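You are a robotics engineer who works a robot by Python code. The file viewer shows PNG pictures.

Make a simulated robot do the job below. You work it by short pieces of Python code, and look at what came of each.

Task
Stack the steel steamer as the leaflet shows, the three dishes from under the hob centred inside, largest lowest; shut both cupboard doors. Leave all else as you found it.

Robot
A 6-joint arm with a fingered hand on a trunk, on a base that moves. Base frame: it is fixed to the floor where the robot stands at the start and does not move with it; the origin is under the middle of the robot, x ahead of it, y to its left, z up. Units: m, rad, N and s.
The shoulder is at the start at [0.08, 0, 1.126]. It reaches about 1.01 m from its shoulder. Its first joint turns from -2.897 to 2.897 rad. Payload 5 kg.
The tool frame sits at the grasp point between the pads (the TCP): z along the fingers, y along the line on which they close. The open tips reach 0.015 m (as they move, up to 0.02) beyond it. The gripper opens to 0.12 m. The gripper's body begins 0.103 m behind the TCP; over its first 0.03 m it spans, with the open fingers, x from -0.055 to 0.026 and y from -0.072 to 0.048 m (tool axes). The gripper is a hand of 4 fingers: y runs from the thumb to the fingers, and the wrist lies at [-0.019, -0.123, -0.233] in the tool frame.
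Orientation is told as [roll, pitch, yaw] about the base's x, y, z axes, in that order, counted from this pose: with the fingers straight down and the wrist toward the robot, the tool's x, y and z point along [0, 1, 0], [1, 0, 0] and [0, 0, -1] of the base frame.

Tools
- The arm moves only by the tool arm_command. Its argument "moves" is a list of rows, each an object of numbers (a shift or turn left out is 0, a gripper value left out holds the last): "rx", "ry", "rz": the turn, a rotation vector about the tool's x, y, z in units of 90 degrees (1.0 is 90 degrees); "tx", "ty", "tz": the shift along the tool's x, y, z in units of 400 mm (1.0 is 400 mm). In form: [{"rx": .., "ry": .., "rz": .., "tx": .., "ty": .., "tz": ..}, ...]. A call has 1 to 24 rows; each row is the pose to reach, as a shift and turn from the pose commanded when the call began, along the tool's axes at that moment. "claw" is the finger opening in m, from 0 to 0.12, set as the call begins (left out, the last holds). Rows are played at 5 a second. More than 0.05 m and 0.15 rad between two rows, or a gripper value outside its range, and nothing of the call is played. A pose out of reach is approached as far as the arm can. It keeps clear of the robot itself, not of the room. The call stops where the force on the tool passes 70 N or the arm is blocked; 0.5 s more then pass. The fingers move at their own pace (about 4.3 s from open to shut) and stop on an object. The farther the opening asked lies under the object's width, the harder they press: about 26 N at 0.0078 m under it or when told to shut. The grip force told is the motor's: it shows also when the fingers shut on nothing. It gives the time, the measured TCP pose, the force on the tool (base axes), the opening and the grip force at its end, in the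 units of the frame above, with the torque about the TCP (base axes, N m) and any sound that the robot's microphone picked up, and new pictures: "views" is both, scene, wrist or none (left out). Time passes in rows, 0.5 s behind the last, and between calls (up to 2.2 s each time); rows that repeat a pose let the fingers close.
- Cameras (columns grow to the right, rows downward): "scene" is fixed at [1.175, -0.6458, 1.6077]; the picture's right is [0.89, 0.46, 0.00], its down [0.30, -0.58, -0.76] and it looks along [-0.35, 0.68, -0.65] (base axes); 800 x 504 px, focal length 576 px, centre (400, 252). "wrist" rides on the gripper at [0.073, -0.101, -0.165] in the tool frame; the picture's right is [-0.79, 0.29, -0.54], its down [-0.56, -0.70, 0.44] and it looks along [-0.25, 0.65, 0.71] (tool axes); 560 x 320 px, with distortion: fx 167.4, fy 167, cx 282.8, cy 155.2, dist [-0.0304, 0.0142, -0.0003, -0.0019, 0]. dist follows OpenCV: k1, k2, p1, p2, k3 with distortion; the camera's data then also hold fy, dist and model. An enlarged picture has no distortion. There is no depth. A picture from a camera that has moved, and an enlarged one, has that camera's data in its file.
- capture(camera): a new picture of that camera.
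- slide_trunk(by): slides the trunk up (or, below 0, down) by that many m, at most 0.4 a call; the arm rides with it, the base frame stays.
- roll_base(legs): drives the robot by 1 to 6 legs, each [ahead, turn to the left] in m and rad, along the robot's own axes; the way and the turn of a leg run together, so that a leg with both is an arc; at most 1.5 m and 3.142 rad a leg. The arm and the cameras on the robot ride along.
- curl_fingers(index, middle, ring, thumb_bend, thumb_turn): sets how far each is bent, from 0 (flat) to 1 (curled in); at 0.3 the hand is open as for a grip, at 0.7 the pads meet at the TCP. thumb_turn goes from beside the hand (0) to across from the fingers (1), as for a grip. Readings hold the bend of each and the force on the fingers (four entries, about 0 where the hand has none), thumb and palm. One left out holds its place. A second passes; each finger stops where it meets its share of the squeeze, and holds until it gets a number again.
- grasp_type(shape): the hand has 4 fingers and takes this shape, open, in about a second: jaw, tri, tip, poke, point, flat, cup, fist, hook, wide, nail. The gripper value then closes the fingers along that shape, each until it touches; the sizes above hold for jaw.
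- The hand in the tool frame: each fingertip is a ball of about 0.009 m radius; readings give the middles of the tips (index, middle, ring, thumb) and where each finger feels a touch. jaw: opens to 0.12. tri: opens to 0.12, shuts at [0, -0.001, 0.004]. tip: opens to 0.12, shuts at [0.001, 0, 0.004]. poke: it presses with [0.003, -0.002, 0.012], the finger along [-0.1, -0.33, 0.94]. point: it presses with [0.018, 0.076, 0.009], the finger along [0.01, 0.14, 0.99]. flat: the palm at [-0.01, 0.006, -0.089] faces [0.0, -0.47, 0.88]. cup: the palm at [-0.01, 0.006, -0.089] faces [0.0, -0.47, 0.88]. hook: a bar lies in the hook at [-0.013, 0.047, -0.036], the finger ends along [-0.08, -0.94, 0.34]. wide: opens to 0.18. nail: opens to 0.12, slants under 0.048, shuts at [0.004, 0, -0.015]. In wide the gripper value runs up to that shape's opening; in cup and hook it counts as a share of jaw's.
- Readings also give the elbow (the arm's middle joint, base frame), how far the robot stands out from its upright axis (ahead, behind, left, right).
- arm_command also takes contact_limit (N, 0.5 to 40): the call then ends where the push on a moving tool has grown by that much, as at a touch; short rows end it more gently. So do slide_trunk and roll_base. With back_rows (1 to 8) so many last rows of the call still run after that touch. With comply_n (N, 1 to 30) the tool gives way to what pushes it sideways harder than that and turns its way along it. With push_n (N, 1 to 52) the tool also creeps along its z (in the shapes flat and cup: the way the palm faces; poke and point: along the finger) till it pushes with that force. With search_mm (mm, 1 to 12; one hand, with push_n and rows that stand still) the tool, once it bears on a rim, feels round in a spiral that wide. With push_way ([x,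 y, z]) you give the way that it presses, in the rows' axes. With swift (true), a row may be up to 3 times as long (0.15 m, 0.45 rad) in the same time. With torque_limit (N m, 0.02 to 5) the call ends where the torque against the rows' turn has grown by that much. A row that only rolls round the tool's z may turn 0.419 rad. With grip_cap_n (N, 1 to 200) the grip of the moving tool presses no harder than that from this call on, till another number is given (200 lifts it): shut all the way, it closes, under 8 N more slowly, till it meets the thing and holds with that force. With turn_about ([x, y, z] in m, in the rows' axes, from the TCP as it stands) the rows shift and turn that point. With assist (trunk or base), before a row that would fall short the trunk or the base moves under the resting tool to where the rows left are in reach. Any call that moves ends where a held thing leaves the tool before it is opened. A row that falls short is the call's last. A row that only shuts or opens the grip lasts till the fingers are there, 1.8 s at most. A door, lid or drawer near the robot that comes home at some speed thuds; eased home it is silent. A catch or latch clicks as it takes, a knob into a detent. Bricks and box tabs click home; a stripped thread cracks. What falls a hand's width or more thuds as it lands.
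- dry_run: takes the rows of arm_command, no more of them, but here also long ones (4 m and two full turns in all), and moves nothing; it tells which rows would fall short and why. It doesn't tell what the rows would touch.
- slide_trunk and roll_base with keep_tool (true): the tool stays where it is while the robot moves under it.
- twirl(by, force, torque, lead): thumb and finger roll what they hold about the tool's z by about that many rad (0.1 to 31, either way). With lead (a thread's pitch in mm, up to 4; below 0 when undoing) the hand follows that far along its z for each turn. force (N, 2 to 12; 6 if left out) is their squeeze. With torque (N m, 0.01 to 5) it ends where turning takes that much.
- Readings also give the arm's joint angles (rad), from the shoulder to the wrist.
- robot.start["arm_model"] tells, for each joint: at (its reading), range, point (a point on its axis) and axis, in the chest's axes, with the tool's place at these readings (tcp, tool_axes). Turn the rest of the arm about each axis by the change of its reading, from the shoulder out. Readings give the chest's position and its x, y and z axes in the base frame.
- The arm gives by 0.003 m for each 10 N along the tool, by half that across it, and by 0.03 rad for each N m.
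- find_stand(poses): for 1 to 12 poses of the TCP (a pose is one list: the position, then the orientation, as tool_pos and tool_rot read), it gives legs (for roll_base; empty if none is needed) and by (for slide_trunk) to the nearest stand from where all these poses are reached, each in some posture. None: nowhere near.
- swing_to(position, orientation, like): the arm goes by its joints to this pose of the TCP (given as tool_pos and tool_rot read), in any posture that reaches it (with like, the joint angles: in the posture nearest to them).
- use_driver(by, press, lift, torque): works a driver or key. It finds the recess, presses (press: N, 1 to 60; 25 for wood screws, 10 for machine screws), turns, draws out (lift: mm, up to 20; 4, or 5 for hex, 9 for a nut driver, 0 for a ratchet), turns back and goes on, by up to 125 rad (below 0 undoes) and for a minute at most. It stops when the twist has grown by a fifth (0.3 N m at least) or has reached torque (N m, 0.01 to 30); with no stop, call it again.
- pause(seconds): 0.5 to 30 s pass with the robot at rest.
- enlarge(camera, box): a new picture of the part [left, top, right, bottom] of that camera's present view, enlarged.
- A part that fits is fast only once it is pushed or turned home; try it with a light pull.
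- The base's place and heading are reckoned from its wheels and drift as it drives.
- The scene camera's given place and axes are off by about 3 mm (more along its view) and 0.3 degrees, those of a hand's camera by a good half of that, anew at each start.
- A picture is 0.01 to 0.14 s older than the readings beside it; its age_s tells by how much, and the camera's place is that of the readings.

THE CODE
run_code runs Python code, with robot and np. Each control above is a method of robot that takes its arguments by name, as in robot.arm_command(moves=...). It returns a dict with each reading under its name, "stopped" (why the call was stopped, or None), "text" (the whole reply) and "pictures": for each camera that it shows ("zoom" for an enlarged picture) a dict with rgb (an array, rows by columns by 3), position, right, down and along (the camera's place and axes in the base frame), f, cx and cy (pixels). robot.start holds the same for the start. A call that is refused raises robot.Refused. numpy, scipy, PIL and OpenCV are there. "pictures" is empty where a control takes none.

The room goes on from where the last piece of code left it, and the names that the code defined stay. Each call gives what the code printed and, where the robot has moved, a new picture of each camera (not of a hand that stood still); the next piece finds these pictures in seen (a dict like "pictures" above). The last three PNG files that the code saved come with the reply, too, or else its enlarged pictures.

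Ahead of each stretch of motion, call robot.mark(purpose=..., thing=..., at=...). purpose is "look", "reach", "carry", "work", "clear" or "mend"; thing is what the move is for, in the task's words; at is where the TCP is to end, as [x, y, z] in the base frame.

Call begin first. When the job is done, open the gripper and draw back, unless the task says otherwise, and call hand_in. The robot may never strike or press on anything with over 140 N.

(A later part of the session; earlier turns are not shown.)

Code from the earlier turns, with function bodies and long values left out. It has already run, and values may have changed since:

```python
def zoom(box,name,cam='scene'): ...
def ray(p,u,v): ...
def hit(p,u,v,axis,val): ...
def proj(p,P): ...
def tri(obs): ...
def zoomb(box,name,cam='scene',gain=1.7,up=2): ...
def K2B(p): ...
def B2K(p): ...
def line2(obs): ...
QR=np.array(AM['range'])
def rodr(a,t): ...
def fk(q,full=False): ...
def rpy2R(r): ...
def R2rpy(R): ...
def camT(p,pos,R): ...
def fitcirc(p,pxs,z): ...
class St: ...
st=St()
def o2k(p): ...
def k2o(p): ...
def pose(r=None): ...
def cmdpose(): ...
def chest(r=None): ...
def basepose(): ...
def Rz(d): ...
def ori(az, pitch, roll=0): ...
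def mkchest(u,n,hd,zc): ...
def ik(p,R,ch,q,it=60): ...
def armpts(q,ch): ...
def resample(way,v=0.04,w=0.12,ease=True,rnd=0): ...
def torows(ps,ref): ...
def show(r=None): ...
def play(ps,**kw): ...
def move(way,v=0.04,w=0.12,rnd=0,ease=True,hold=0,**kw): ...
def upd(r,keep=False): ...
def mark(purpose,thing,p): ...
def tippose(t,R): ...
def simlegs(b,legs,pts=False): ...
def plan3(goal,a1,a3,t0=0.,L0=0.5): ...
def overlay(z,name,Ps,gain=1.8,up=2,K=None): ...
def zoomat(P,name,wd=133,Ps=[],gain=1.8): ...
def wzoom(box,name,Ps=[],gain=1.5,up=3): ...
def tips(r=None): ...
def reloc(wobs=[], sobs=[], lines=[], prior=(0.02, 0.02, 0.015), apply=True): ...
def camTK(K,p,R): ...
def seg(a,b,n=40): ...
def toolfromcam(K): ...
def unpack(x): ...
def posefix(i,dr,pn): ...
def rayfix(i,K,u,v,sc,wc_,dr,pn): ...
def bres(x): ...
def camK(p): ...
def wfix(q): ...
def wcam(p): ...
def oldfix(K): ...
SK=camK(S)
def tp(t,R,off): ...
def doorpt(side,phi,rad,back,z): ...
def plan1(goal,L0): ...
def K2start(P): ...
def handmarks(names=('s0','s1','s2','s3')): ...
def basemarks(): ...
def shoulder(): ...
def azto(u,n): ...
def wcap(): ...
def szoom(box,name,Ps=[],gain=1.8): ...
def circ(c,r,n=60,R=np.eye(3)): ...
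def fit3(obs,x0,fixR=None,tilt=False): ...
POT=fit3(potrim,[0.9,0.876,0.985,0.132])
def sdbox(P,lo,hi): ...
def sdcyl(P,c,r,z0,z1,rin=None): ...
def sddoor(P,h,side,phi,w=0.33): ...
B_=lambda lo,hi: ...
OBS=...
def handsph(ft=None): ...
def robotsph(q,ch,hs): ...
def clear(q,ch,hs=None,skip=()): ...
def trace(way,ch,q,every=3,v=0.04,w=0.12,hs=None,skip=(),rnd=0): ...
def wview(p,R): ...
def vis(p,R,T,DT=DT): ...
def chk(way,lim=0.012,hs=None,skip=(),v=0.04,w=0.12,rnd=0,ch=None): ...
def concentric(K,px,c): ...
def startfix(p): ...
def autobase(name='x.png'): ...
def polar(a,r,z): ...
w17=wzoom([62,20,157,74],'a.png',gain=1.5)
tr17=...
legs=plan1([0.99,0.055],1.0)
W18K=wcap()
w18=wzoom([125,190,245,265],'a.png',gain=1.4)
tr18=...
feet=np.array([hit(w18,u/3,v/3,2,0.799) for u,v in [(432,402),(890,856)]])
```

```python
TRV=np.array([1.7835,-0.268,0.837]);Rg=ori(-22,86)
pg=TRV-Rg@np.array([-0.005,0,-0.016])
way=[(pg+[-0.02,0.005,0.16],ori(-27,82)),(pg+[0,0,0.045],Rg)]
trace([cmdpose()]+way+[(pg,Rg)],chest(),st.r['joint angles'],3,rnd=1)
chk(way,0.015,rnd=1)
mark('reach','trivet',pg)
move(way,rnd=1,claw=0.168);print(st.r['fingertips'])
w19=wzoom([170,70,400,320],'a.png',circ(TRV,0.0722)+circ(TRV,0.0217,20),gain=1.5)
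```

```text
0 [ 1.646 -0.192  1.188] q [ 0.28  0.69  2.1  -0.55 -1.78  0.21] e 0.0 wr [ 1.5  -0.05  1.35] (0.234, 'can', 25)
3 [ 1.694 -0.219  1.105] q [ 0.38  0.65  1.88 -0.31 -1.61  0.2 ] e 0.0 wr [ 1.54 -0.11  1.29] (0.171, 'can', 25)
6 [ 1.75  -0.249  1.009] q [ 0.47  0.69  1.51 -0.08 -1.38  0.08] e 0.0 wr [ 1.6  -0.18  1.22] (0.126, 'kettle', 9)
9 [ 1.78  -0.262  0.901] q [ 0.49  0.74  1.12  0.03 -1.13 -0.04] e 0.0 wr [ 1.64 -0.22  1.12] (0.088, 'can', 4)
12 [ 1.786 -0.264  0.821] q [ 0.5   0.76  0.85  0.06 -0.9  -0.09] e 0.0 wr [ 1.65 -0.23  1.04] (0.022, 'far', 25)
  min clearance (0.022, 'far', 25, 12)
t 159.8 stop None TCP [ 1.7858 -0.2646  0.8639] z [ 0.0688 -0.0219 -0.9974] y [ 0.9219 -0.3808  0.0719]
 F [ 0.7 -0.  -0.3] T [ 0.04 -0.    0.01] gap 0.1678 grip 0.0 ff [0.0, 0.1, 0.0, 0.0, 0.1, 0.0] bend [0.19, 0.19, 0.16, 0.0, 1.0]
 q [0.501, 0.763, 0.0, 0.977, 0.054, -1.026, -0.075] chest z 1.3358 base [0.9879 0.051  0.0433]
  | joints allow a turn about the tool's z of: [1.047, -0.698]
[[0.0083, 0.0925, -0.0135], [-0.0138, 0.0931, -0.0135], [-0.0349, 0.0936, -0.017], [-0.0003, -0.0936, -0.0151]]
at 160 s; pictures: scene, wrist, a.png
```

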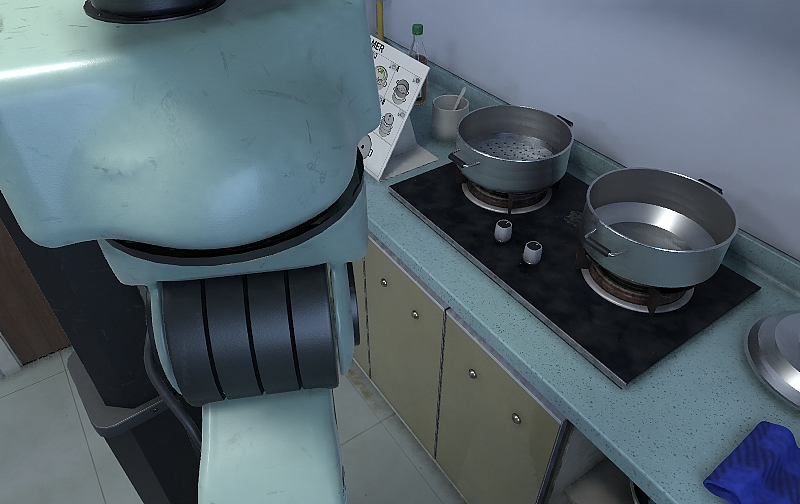

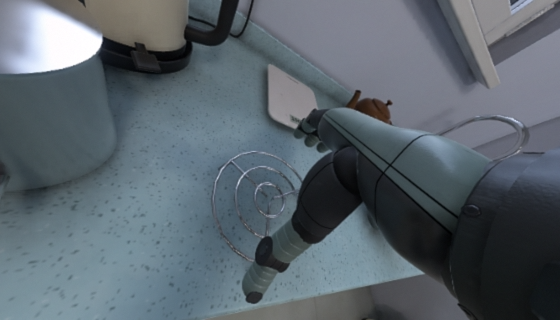

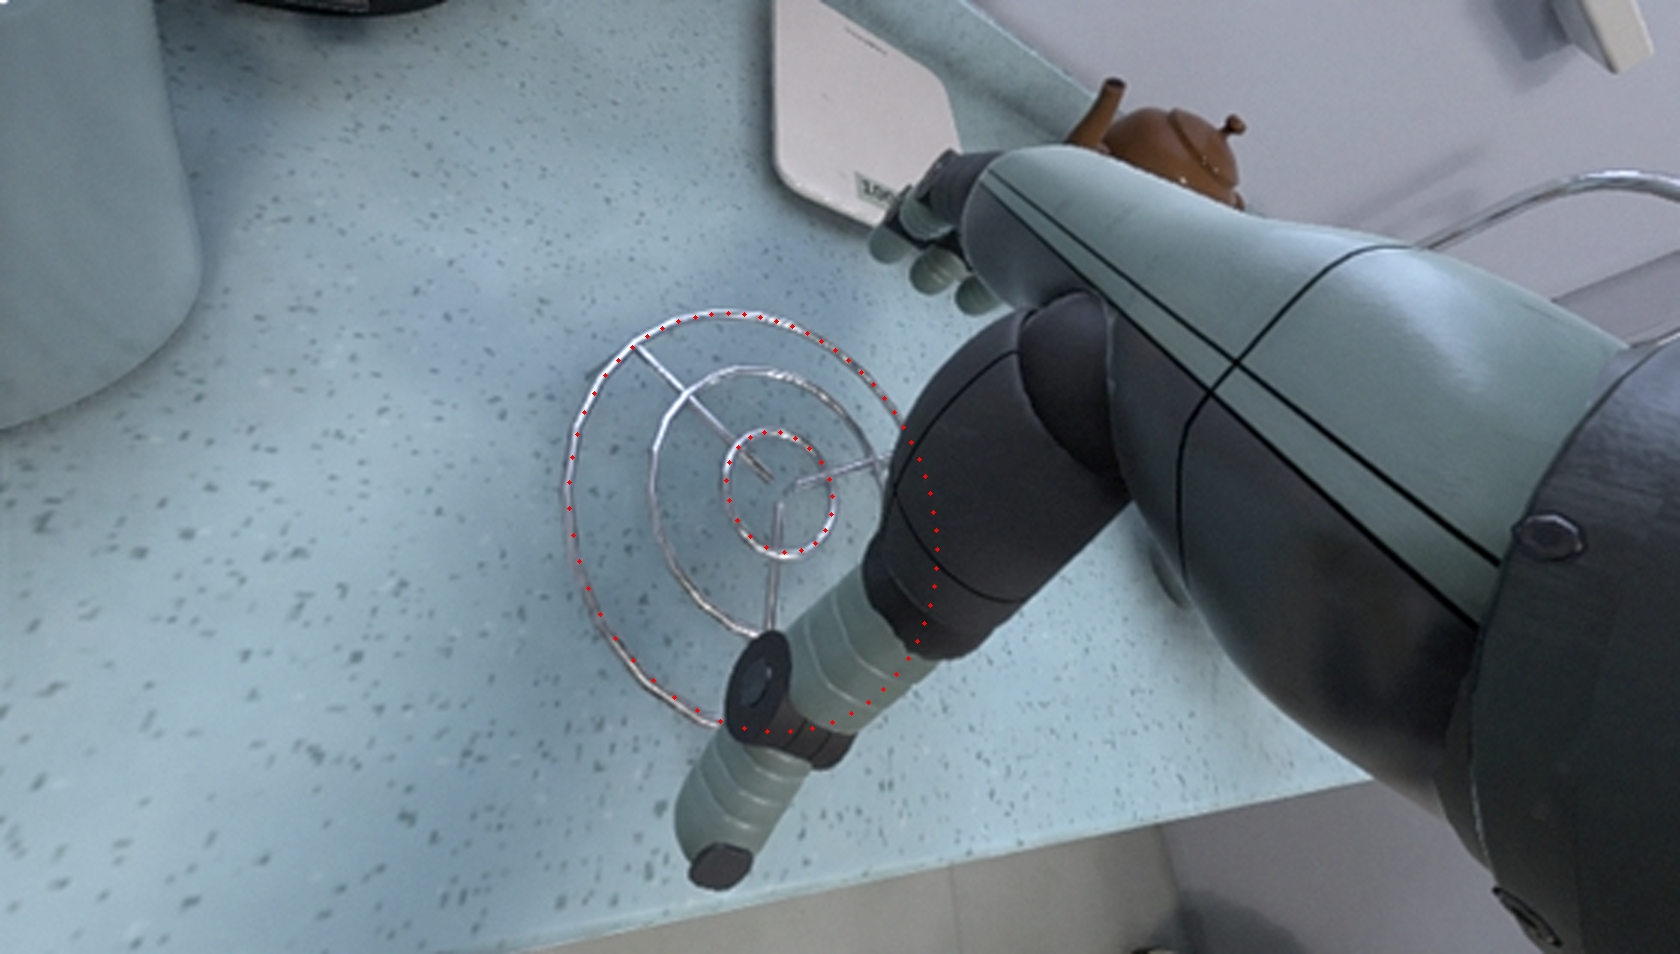

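```python
move([(pg,Rg)],v=0.02)
def hold(n=1,**kw):
    return play([cmdpose()]*n,**kw)
r=hold(3,claw=0.12,grip_cap_n=8);print(st.r['fingertips'])
assert r['gripper_force']>2
mark('carry','trivet into the pot',[POT[0],POT[1],0.90])
move([(pg+[0,0,0.05],Rg)],v=0.02);print(st.r['fingertips'])
w19=wzoom([170,70,400,320],'a.png',circ(TRV+[0,0,0.05],0.0722),gain=1.5)
```

```text
t 161.3 stop None TCP [ 1.7869 -0.2618  0.8236] z [ 0.0607 -0.0205 -0.9979] y [ 0.9239 -0.3773  0.064 ]
 F [-0.5  1.9  5.4] T [ 0.13  0.43 -0.09] gap 0.1677 grip 0.2 ff [0.0, 0.0, 0.0, 0.0, 6.2, 0.0] bend [0.19, 0.19, 0.16, 0.0, 1.0]
 q [0.497, 0.77, 0.0, 0.846, 0.056, -0.909, -0.082] chest z 1.3357 base [0.9879 0.051  0.0433]
  | touch: [-, -, -, [-0.0002, -0.0748, -0.0198]]
  | joints allow a turn about the tool's z of: [0.873, -0.524]
t 162.9 stop None TCP [ 1.7868 -0.2621  0.8241] z [ 0.054  -0.021  -0.9983] y [ 0.9239 -0.3783  0.058 ]
 F [-2.   0.7  6.6] T [ 0.18  0.45 -0.04] gap 0.1565 grip 4.9 ff [2.7, 0.0, 0.0, 0.0, 8.4, 0.0] bend [0.27, 0.27, 0.28, 0.0, 1.0]
 q [0.497, 0.773, 0.0, 0.845, 0.052, -0.915, -0.079] chest z 1.3357 base [0.9878 0.051  0.0433]
  | mean force: [0.0, 1.54, 6.53]
  | touch: [[0.0086, 0.0676, -0.0177], -, -, [0.0004, -0.077, -0.0188]]
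  | joints allow a turn about the tool's z of: [0.873, -0.524]
[[0.0082, 0.078, -0.0022], [-0.014, 0.0768, 0.0002], [-0.0363, 0.0738, -0.0019], [-0.0005, -0.0973, -0.0163]]
t 163.9 stop stopped in row 4: the held thing left the tool; the commanded pose is now the measured one TCP [ 1.7864 -0.264   0.8673] z [ 0.0665 -0.0248 -0.9975] y [ 0.9246 -0.3743  0.0709]
 F [-0.7  0.  -0.4] T [-0.03  0.01 -0.02] gap 0.1483 grip 0.2 ff [0.0, 0.0, 0.0, 0.0, 0.0, 0.0] bend [0.28, 0.28, 0.29, 0.0, 1.0]
 q [0.499, 0.761, 0.0, 0.99, 0.051, -1.033, -0.075] chest z 1.3359 base [0.9879 0.051  0.0433]
  | joints allow a turn about the tool's z of: [1.047, -0.698]
  | stopped in row 4: the held thing left the tool; the commanded pose is now the measured one
[[0.0066, 0.0733, 0.001], [-0.0144, 0.0748, 0.0025], [-0.0357, 0.0712, 0.0], [0.0, -0.0907, -0.0116]]
at 164 s; pictures: scene, wrist, a.png
```

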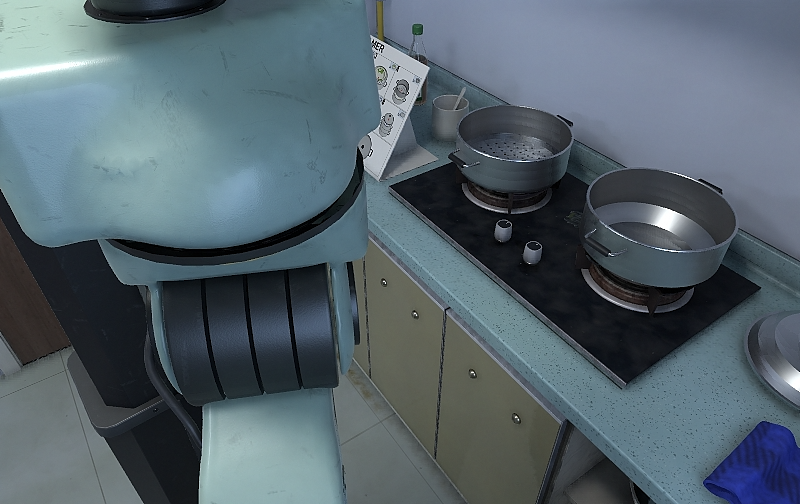

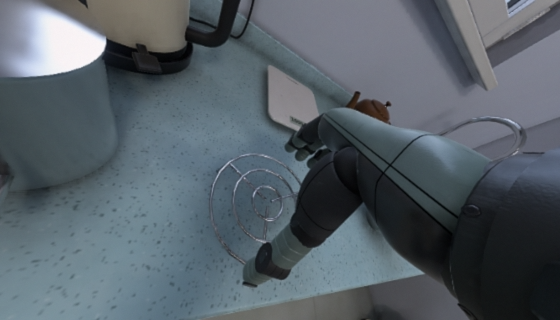

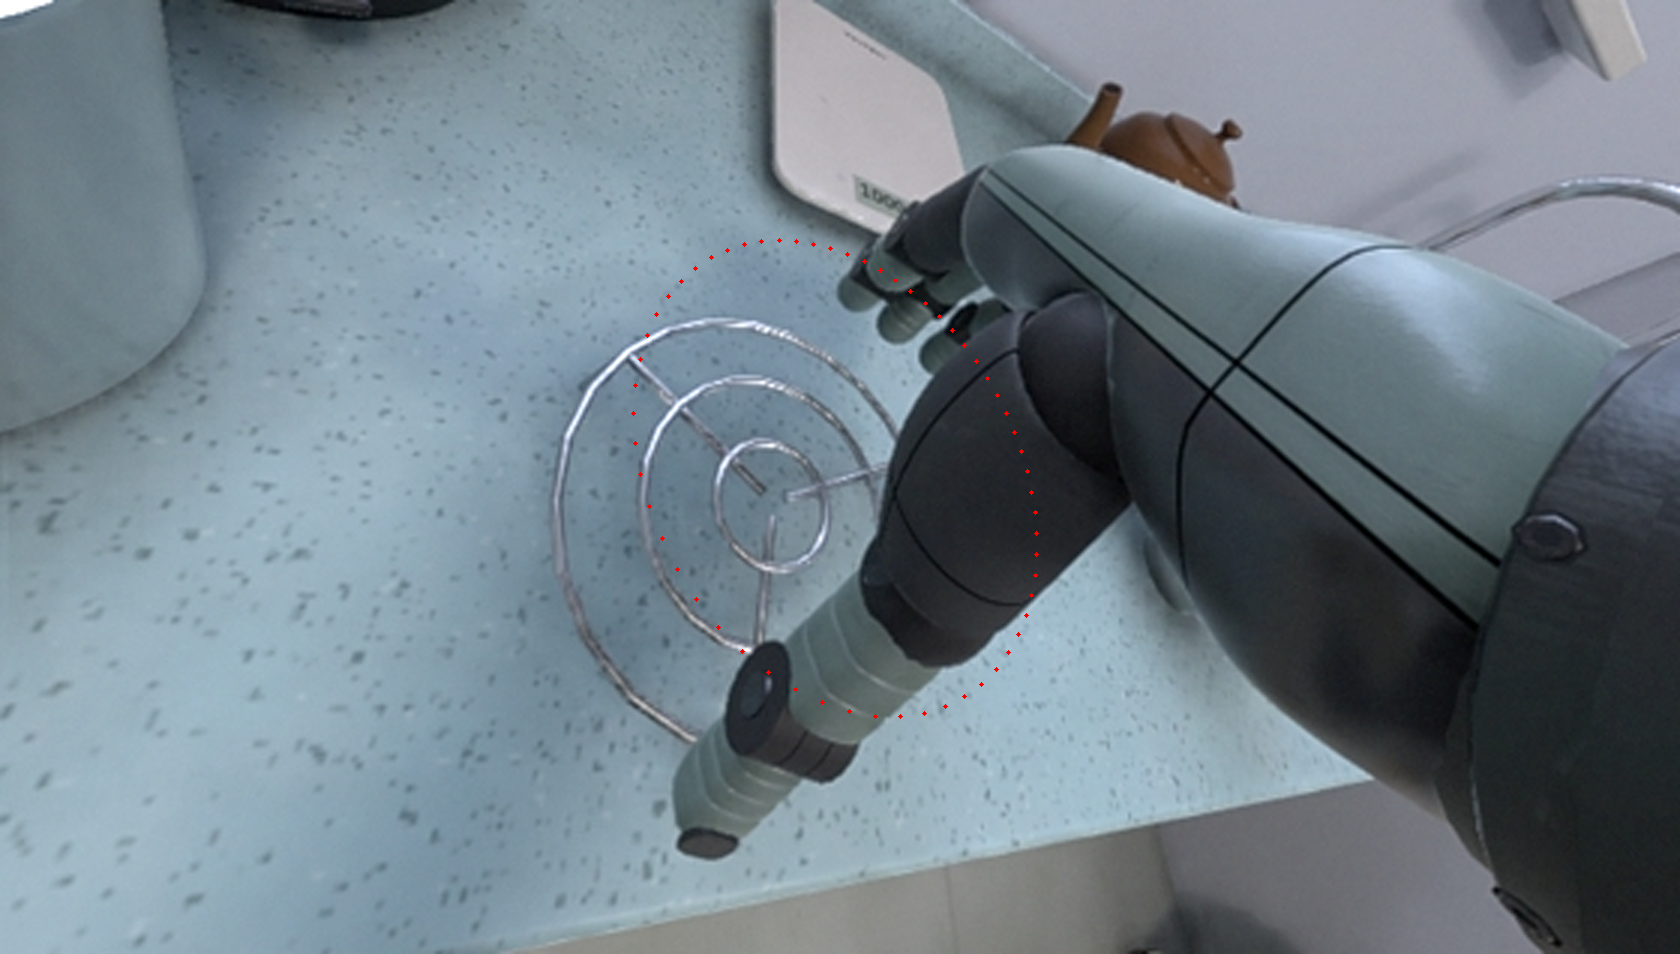

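```python
tr19=np.array([(556,500),(570,430),(628,353),(720,322),(800,341),(870,393),(565,590),(600,662),(660,722)])/3
for zz in (0.837,0.839): print(fitcirc(w19,tr19,zz))
TRV=np.r_[fitcirc(w19,tr19,0.838)[0],0.838];Rg=ori(-22,89)
pg=TRV-Rg@np.array([-0.005,0.001,-0.0075])
mark('mend','trivet',pg)
move([(pg+[0,0,0.03],Rg),(pg,Rg)],v=0.012,claw=0.168);print(st.r['fingertips'])
assert max(st.r['finger forces'])<1
r=hold(4,claw=0.11,grip_cap_n=10);print(st.r['fingertips'])
```

```text
(array([ 1.7776, -0.2648]), 0.0731, 0.0002)
(array([ 1.7768, -0.2636]), 0.0723, 0.0002)
t 165.9 stop None TCP [ 1.7791 -0.2567  0.8302] z [ 0.018  -0.0116 -0.9998] y [ 0.9263 -0.3761  0.021 ]
 F [-0.2 -0.7  0. ] T [-0.02  0.01 -0.01] gap 0.1682 grip 0.0 ff [0.0, 0.0, 0.1, 0.1, 0.0, 0.0] bend [0.18, 0.19, 0.16, 0.0, 1.0]
 q [0.494, 0.77, 0.0, 0.885, 0.042, -0.991, -0.073] chest z 1.336 base [0.9879 0.051  0.0433]
  | joints allow a turn about the tool's z of: [0.873, -0.524]
[[0.0074, 0.0921, -0.0129], [-0.0139, 0.0925, -0.0129], [-0.0358, 0.0937, -0.0169], [0.0003, -0.0932, -0.0145]]
t 167.9 stop None TCP [ 1.7778 -0.259   0.832 ] z [ 0.0185 -0.0129 -0.9997] y [ 0.9267 -0.3752  0.022 ]
 F [ 0.3 -0.4  2.4] T [-0.02 -0.1   0.03] gap 0.139 grip 10.1 ff [8.2, 3.4, 1.0, 0.1, 12.3, 0.0] bend [0.26, 0.26, 0.28, 0.0, 0.98]
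 q [0.496, 0.768, 0.0, 0.892, 0.044, -0.991, -0.075] chest z 1.3368 base [0.9879 0.051  0.0433]
  | mean force: [0.19, -0.01, 1.29]
  | touch: [[0.008, 0.0708, -0.0055], [-0.015, 0.0722, -0.0019], [-0.0327, 0.0656, -0.0034], [0.0006, -0.0731, -0.0113]]
  | joints allow a turn about the tool's z of: [0.873, -0.524]
[[0.0076, 0.0796, -0.0015], [-0.0143, 0.0792, -0.0006], [-0.0346, 0.0723, -0.0015], [-0.0013, -0.0811, -0.0056]]
at 168 s; pictures: scene, wrist
```

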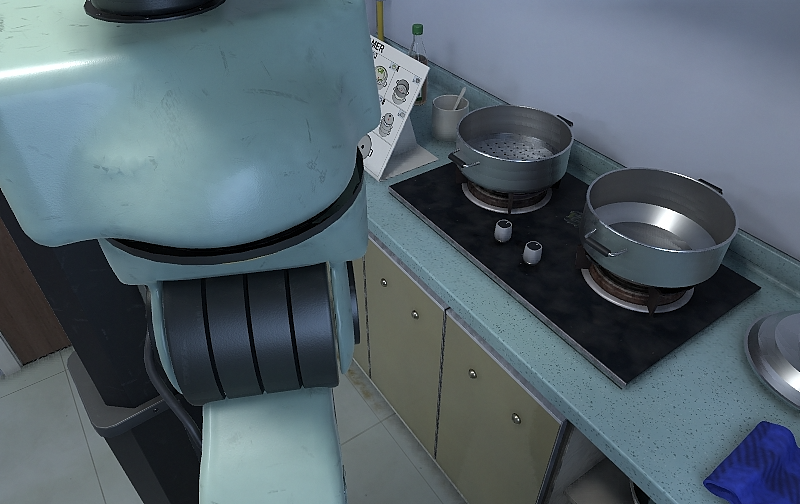

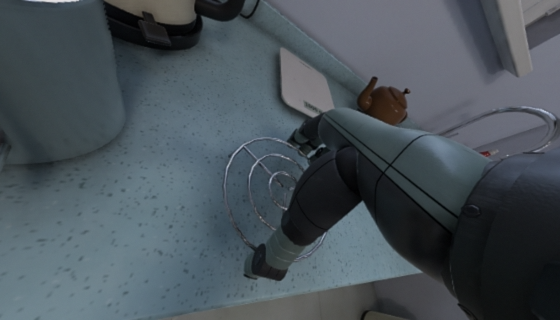

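```python
mark('carry','trivet into the pot',[POT[0],POT[1],0.90])
move([(pg+[0,0,0.04],Rg)],v=0.015);print(st.r['fingertips'])
w20=wzoom([200,120,360,290],'a.png',circ(TRV+[0,0,0.04],0.0722),gain=1.5);P20=pose()
```

```text
t 169.1 stop None TCP [ 1.7778 -0.2589  0.8699] z [ 0.0174 -0.0103 -0.9998] y [ 0.9256 -0.378   0.02  ]
 F [ 1.   0.5 -0.7] T [0.03 0.01 0.  ] gap 0.1389 grip 10.9 ff [7.7, 3.2, 1.7, 0.1, 12.8, 0.0] bend [0.26, 0.26, 0.29, 0.0, 0.98]
 q [0.494, 0.771, 0.0, 0.998, 0.04, -1.107, -0.068] chest z 1.3368 base [0.9879 0.051  0.0433]
  | touch: [[0.0084, 0.0711, -0.0049], [-0.0148, 0.0718, -0.0007], [-0.0329, 0.0645, -0.003], [0.0016, -0.0741, -0.0101]]
  | joints allow a turn about the tool's z of: [1.047, -0.698]
[[0.0078, 0.079, -0.0015], [-0.0143, 0.0792, -0.0006], [-0.0365, 0.0721, -0.001], [0.0009, -0.0816, -0.0048]]
at 169 s; pictures: scene, wrist, a.png
```

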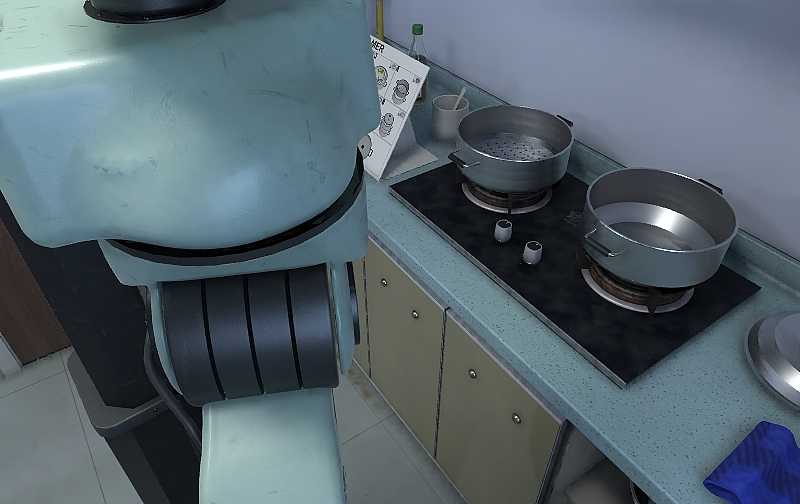

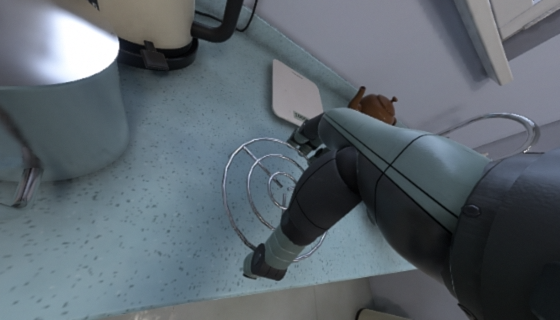

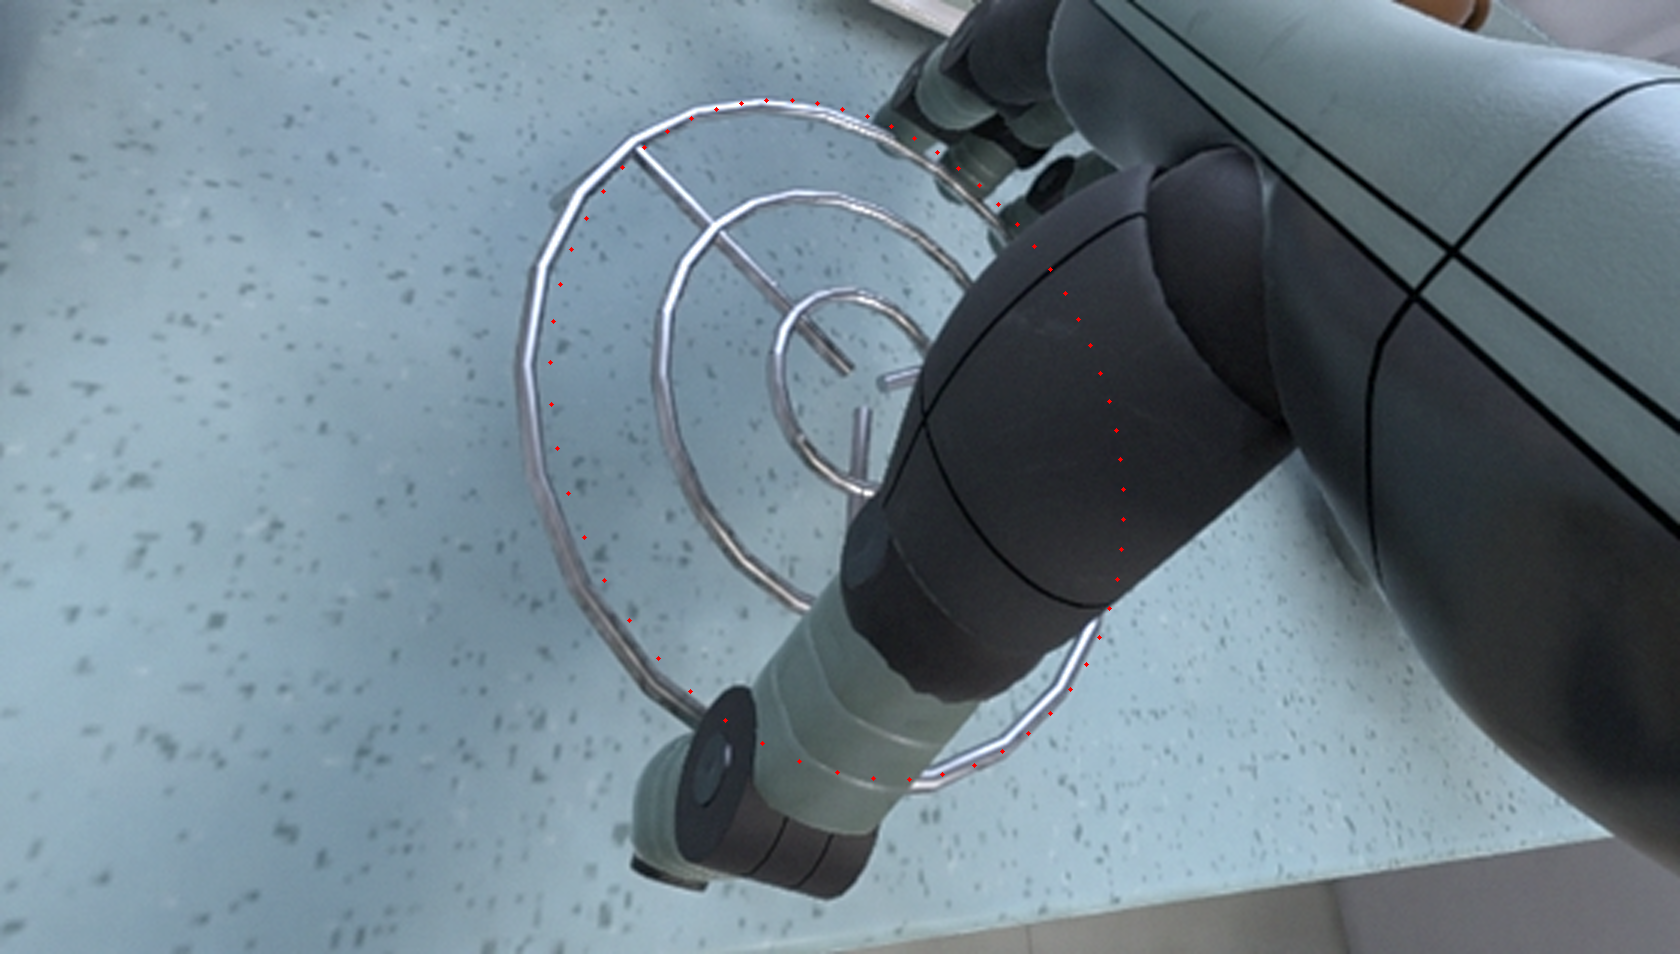

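```python
import inspect
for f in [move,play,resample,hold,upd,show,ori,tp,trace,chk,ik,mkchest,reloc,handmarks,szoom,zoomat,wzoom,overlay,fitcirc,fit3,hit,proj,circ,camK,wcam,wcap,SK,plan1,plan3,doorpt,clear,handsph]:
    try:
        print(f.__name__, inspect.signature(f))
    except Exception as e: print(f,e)
show()
print(pose(), chest(), basepose())
print(OBS.keys())
print(st.r['text'])
```

```text
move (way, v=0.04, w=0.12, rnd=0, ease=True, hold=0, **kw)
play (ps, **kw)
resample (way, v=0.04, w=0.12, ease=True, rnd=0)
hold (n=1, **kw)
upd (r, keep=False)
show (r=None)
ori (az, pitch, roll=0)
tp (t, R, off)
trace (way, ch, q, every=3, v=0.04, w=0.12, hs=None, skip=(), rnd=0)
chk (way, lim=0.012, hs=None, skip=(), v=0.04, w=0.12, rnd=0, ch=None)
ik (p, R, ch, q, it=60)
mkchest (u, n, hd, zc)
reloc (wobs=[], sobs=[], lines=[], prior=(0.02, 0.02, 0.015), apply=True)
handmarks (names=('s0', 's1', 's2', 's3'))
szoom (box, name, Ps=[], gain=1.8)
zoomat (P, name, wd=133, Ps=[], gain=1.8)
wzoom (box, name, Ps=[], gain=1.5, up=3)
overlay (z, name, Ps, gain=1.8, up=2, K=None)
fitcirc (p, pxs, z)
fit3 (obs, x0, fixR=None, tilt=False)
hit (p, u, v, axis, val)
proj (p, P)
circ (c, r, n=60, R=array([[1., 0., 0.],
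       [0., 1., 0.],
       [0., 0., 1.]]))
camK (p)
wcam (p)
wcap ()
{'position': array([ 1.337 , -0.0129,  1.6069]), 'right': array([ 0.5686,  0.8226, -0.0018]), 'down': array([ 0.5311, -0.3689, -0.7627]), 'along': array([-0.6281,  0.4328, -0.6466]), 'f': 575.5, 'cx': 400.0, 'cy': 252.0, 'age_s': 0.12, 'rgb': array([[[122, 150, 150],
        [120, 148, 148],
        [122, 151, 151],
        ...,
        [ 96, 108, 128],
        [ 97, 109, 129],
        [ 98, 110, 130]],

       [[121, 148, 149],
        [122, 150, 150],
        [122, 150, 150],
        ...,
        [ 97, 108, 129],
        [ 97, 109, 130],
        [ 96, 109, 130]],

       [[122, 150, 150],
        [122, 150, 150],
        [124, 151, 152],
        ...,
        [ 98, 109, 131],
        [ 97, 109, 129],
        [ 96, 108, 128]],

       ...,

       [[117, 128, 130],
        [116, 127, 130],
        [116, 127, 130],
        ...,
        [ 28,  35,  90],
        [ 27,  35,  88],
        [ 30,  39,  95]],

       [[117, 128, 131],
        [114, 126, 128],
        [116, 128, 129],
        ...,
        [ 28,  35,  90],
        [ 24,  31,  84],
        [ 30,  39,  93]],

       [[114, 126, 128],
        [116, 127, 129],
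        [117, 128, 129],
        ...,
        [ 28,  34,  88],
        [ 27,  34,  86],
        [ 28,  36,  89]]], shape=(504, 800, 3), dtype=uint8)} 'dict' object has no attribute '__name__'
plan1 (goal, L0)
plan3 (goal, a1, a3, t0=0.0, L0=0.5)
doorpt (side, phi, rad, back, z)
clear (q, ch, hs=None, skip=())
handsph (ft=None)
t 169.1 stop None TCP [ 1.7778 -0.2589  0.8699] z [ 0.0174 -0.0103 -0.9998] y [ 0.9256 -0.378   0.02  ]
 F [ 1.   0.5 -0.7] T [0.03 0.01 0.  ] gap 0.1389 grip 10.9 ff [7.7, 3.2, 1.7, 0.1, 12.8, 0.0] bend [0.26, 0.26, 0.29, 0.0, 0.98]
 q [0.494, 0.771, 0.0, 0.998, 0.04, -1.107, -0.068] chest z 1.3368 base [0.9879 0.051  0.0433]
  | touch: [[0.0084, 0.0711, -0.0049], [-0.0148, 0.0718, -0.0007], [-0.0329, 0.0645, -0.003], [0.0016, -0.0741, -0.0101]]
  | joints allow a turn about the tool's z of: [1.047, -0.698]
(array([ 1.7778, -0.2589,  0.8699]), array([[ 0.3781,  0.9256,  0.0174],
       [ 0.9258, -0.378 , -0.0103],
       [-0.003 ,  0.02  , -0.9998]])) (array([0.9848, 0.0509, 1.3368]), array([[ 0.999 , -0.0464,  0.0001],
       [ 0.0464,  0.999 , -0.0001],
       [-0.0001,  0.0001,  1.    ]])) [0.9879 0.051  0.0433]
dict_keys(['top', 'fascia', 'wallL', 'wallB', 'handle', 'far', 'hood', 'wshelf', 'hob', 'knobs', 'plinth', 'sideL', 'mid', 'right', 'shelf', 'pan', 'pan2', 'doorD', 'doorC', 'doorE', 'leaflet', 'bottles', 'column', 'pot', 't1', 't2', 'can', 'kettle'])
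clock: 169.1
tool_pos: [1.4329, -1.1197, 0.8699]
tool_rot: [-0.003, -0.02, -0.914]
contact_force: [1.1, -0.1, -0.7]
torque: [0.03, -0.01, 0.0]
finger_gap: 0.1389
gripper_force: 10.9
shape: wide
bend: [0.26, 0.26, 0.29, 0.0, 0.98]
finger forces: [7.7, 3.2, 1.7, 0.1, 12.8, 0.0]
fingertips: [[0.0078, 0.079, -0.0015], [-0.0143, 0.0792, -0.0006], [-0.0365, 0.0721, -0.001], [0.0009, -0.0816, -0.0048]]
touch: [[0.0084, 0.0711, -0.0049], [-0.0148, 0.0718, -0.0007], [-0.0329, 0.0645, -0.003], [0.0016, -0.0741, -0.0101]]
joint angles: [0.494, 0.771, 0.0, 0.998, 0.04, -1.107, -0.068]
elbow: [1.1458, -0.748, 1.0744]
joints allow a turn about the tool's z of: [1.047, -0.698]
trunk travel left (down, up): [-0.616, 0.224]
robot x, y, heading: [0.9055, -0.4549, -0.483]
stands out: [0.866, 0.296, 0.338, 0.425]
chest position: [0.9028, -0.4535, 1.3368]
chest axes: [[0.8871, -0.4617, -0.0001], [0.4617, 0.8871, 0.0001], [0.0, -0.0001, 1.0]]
at 169 s; pictures: none, as the robot has not moved
```

```python
from PIL import Image
r=robot.capture(camera='scene'); im=r['pictures']['scene']['rgb']
Image.fromarray(np.clip(im*1.5,0,255).astype(np.uint8)).resize((1600,1008),Image.LANCZOS).save('a.png')
r=robot.capture(camera='wrist'); im=r['pictures']['wrist']['rgb']
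Image.fromarray(np.clip(im*1.3,0,255).astype(np.uint8)).resize((1680,960),Image.LANCZOS).save('b.png')
```

```text
at 169 s; pictures: a.png, b.png
```

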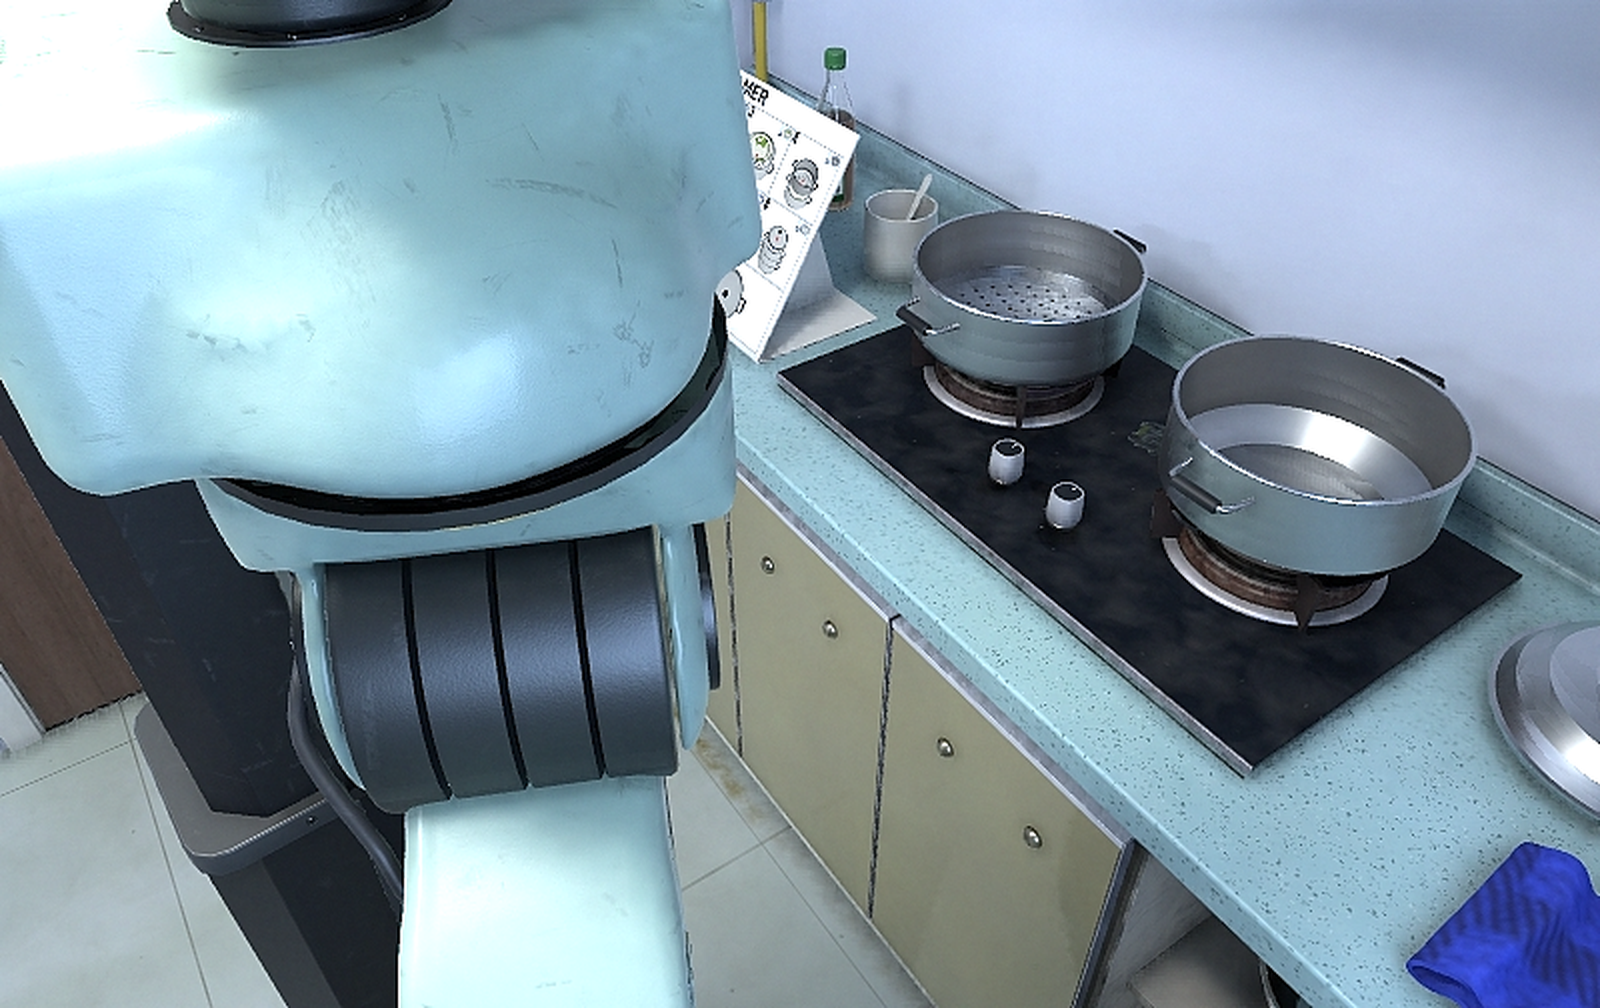

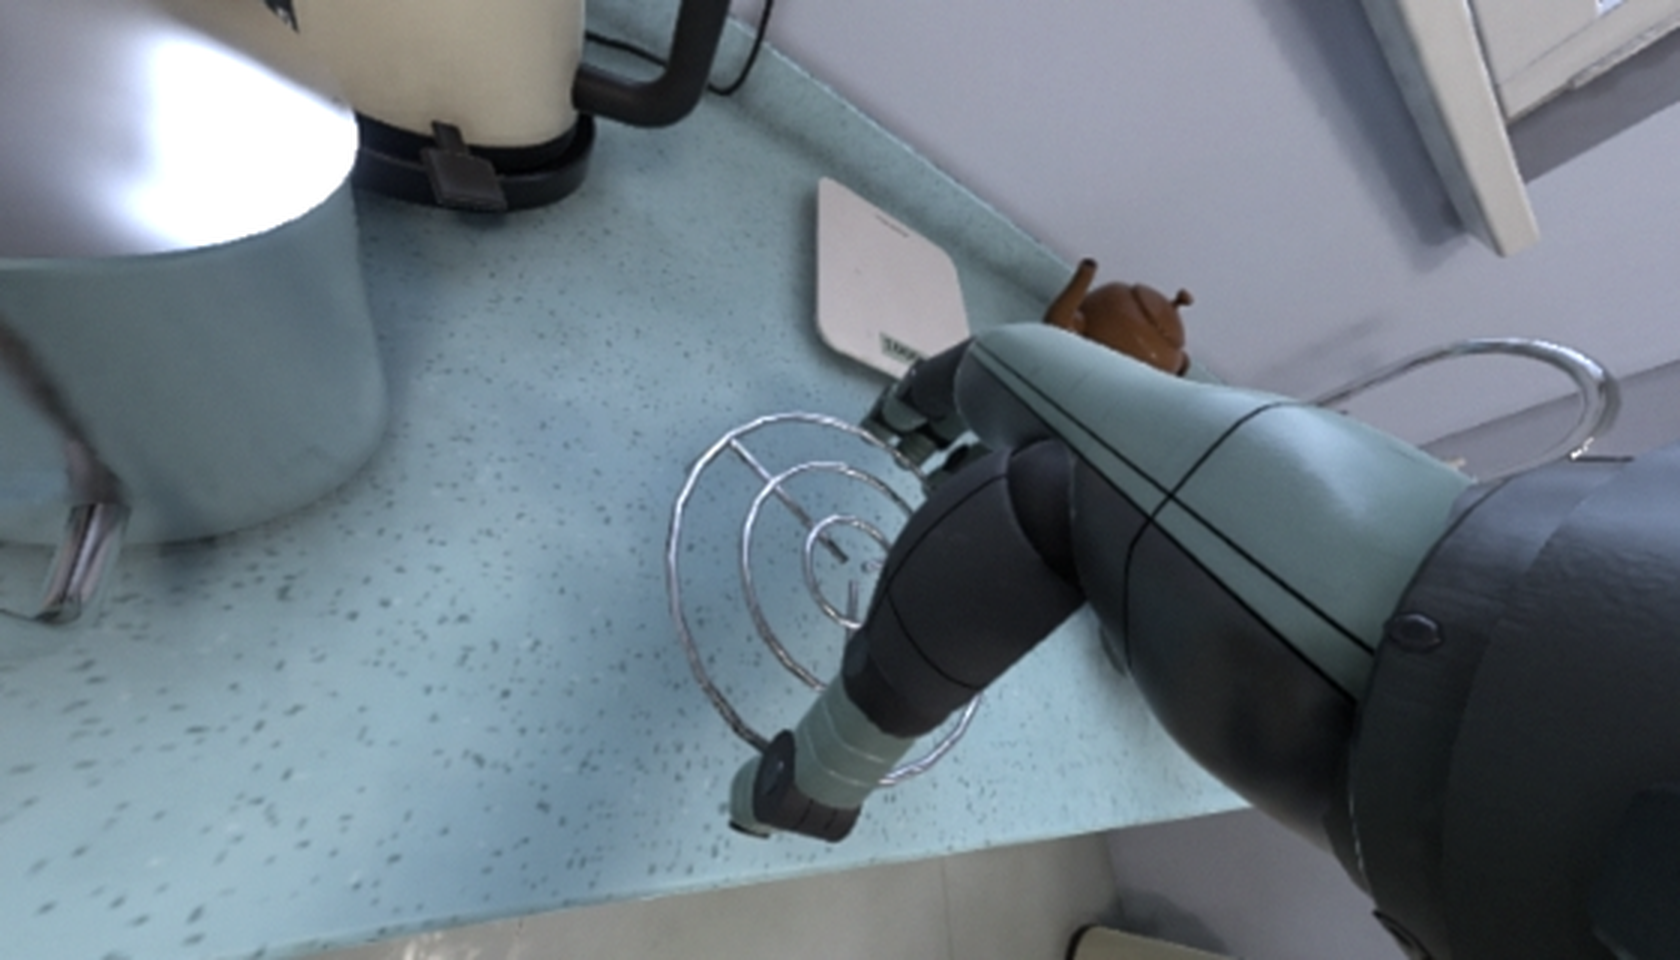

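```python
sh=shoulder();print(sh, azto(*POT[:2]), POT)
trs=np.array([[0.075*np.cos(a),0.075*np.sin(a),z_,0.006] for a in np.linspace(0,2*np.pi,13)[:-1] for z_ in (-0.007,0.033)])
hsT=np.r_[handsph(),trs]
def pol(az,r,z): return np.array([sh[0]+r*np.cos(np.radians(az)),sh[1]+r*np.sin(np.radians(az)),z])
azP=azto(*POT[:2])
way=[(pol(-23,0.765,0.96),ori(-22,89)),(pol(-17,0.70,1.06),ori(-16,89))]+[(pol(a,0.66,1.08),ori(a,89)) for a in (0,15,30,45,60,75)]+[(pol(90,0.75,1.08),ori(90,89)),(np.r_[POT[:2],1.065],ori(azP,89))]
q=trace([cmdpose()]+way,chest(),st.r['joint angles'],3,hs=hsT,rnd=1.5)
```

```text
[1.0647 0.0546 1.3368] 101.41531299741064 [0.8996 0.8723 0.9838 0.1311]
0 [ 1.778 -0.259  0.87 ] q [ 0.5   0.78  0.99  0.05 -1.1  -0.07] e 0.0 wr [ 1.65 -0.23  1.1 ] (0.03, 'far', 45)
3 [ 1.764 -0.231  0.965] q [ 0.47  0.77  1.29  0.03 -1.39 -0.04] e 0.0 wr [ 1.64 -0.2   1.2 ] (0.04, 'can', 26)
6 [ 1.74  -0.154  1.044] q [ 0.38  0.76  1.58  0.03 -1.67 -0.03] e 0.0 wr [ 1.61 -0.14  1.27] (0.03, 'can', 27)
9 [ 1.729 -0.045  1.07 ] q [ 0.23  0.74  1.73  0.03 -1.8  -0.03] e 0.0 wr [ 1.6  -0.05  1.3 ] (0.057, 'can', 27)
12 [1.722 0.073 1.079] q [ 0.05  0.73  1.79  0.02 -1.85 -0.02] e 0.0 wr [1.6  0.05 1.31] (0.065, 'can', 39)
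15 [1.706 0.19  1.08 ] q [-0.13  0.72  1.79  0.02 -1.85 -0.02] e 0.0 wr [1.59 0.14 1.31] (0.11, 'can', 39)
18 [1.67  0.302 1.08 ] q [-0.3   0.72  1.8   0.02 -1.86 -0.02] e 0.0 wr [1.56 0.24 1.31] (0.212, 'can', 39)
21 [1.617 0.407 1.08 ] q [-0.48  0.72  1.79  0.02 -1.85 -0.02] e 0.0 wr [1.52 0.32 1.31] (0.222, 'column', 29)
24 [1.545 0.5   1.08 ] q [-0.66  0.72  1.79  0.02 -1.85 -0.02] e 0.0 wr [1.47 0.4  1.31] (0.13, 'column', 29)
27 [1.457 0.578 1.08 ] q [-0.84  0.72  1.8   0.02 -1.86 -0.02] e 0.0 wr [1.4  0.46 1.31] (0.051, 'column', 31)
30 [1.358 0.641 1.08 ] q [-1.02  0.72  1.79  0.02 -1.85 -0.02] e 0.0 wr [1.32 0.52 1.31] (0.014, 'column', 19)
33 [1.25  0.688 1.08 ] q [-1.2   0.73  1.77  0.02 -1.84 -0.02] e 0.0 wr [1.23 0.56 1.31] (0.111, 'column', 37)
36 [1.149 0.749 1.08 ] q [-1.37  0.8   1.62  0.01 -1.76 -0.02] e 0.0 wr [1.15 0.62 1.31] (0.091, 'pot', 29)
39 [1.048 0.81  1.078] q [-1.52  0.91  1.37  0.02 -1.62 -0.02] e 0.0 wr [1.07 0.68 1.31] (0.054, 'pot', 49)
42 [0.94  0.856 1.069] q [-1.65  1.04  1.05  0.01 -1.43 -0.02] e 0.0 wr [0.98 0.73 1.3 ] (0.046, 'pot', 41)
44 [0.9   0.872 1.065] q [-1.7   1.11  0.89  0.02 -1.33 -0.03] e 0.0 wr [0.94 0.75 1.3 ] (0.064, 'pot', 45)
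  min clearance (0.009, 'can', 27, 5)
at 169 s; pictures: none, as the robot has not moved
```

```python
way=[(pol(-24,0.74,0.97),ori(-22,87)),(pol(-19,0.63,1.06),ori(-18,82))]+[(pol(a,0.59,1.07),ori(a,80)) for a in (0,15,30,45,60)]+[(pol(76,0.64,1.075),ori(76,82)),(pol(90,0.74,1.08),ori(90,86)),(np.r_[POT[:2],1.065],ori(azP,89))]
q=trace([cmdpose()]+way,chest(),st.r['joint angles'],3,v=0.045,hs=hsT,rnd=1.5);print(QR)
```

```text
0 [ 1.778 -0.259  0.87 ] q [ 0.5   0.78  0.99  0.05 -1.1  -0.07] e 0.0 wr [ 1.65 -0.23  1.1 ] (0.03, 'far', 45)
3 [ 1.733 -0.233  0.97 ] q [ 0.49  0.68  1.46  0.04 -1.44 -0.06] e 0.0 wr [ 1.6 -0.2  1.2] (0.048, 'can', 26)
6 [ 1.673 -0.152  1.046] q [ 0.42  0.57  1.91  0.04 -1.71 -0.03] e 0.0 wr [ 1.52 -0.12  1.26] (0.04, 'can', 29)
9 [ 1.657 -0.028  1.066] q [ 0.23  0.52  2.09  0.05 -1.81 -0.03] e 0.0 wr [ 1.5  -0.03  1.28] (0.063, 'can', 31)
12 [1.648 0.106 1.07 ] q [ 0.    0.5   2.15  0.03 -1.83 -0.02] e 0.0 wr [1.49 0.07 1.28] (0.08, 'can', 37)
15 [1.621 0.236 1.07 ] q [-0.22  0.5   2.15  0.03 -1.83 -0.02] e 0.0 wr [1.47 0.17 1.28] (0.176, 'can', 39)
18 [1.565 0.357 1.07 ] q [-0.45  0.5   2.15  0.03 -1.83 -0.02] e 0.0 wr [1.44 0.26 1.28] (0.219, 'doorC', 'arm6')
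21 [1.484 0.462 1.07 ] q [-0.68  0.5   2.15  0.03 -1.83 -0.02] e 0.0 wr [1.38 0.34 1.28] (0.165, 'column', 29)
24 [1.382 0.548 1.07 ] q [-0.91  0.5   2.14  0.03 -1.82 -0.02] e 0.0 wr [1.31 0.4  1.28] (0.086, 'column', 10)
27 [1.277 0.631 1.073] q [-1.13  0.56  2.04  0.02 -1.8  -0.02] e 0.0 wr [1.24 0.48 1.28] (0.096, 'column', 19)
30 [1.171 0.713 1.077] q [-1.33  0.67  1.83  0.02 -1.74 -0.02] e 0.0 wr [1.16 0.56 1.29] (0.12, 'pot', 29)
33 [1.063 0.791 1.078] q [-1.5   0.83  1.51  0.02 -1.63 -0.02] e 0.0 wr [1.08 0.65 1.3 ] (0.056, 'pot', 27)
36 [0.944 0.851 1.069] q [-1.65  1.01  1.11  0.01 -1.44 -0.02] e 0.0 wr [0.98 0.73 1.3 ] (0.045, 'pot', 43)
38 [0.9   0.872 1.065] q [-1.7   1.11  0.89  0.02 -1.33 -0.03] e 0.0 wr [0.94 0.75 1.3 ] (0.064, 'pot', 45)
  min clearance (0.03, 'far', 45, 0)
[[-2.8623  2.8623]
 [-1.1519  2.1642]
 [ 0.      0.    ]
 [ 0.0349  2.5656]
 [-2.8623  2.8623]
 [-2.0071  2.0071]
 [-3.002   3.002 ]]
at 169 s; pictures: none, as the robot has not moved
```

```python
mark('carry','trivet',np.r_[POT[:2],0.90])
r=move(way,v=0.045,rnd=1.5)
hm=handmarks();print(hm)
zs=zoomat(np.mean(hm,0),'a.png',160,hm)
W21=wcap();w21=wzoom([120,60,400,320],'b.png',circ(POT[:3],POT[3]))
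```

```text
t 177.9 stop None TCP [0.9    0.8757 1.0617] z [-0.0025  0.0179 -0.9998] y [-0.1933  0.981   0.018 ]
 F [-0.   0.2  0.2] T [0.02 0.02 0.  ] gap 0.1398 grip 10.5 ff [8.6, 1.8, 1.8, 0.0, 12.5, 0.0] bend [0.27, 0.26, 0.29, 0.0, 0.98]
 q [-1.696, 1.117, 0.0, 0.864, 0.014, -1.316, -0.023] chest z 1.3352 base [0.9879 0.051  0.0433]
  | touch: [[0.0084, 0.0712, -0.0062], [-0.0152, 0.0717, -0.0011], [-0.0328, 0.0656, -0.0025], [0.001, -0.073, -0.0112]]
  | joints allow a turn about the tool's z of: [0.873, -0.524]
[array([0.9102, 0.8484, 1.2164]), array([0.9054, 0.873 , 1.1988]), array([0.9288, 0.8778, 1.1987]), array([0.9336, 0.8531, 1.2157])]
at 178 s; pictures: scene, wrist, a.png, b.png
```

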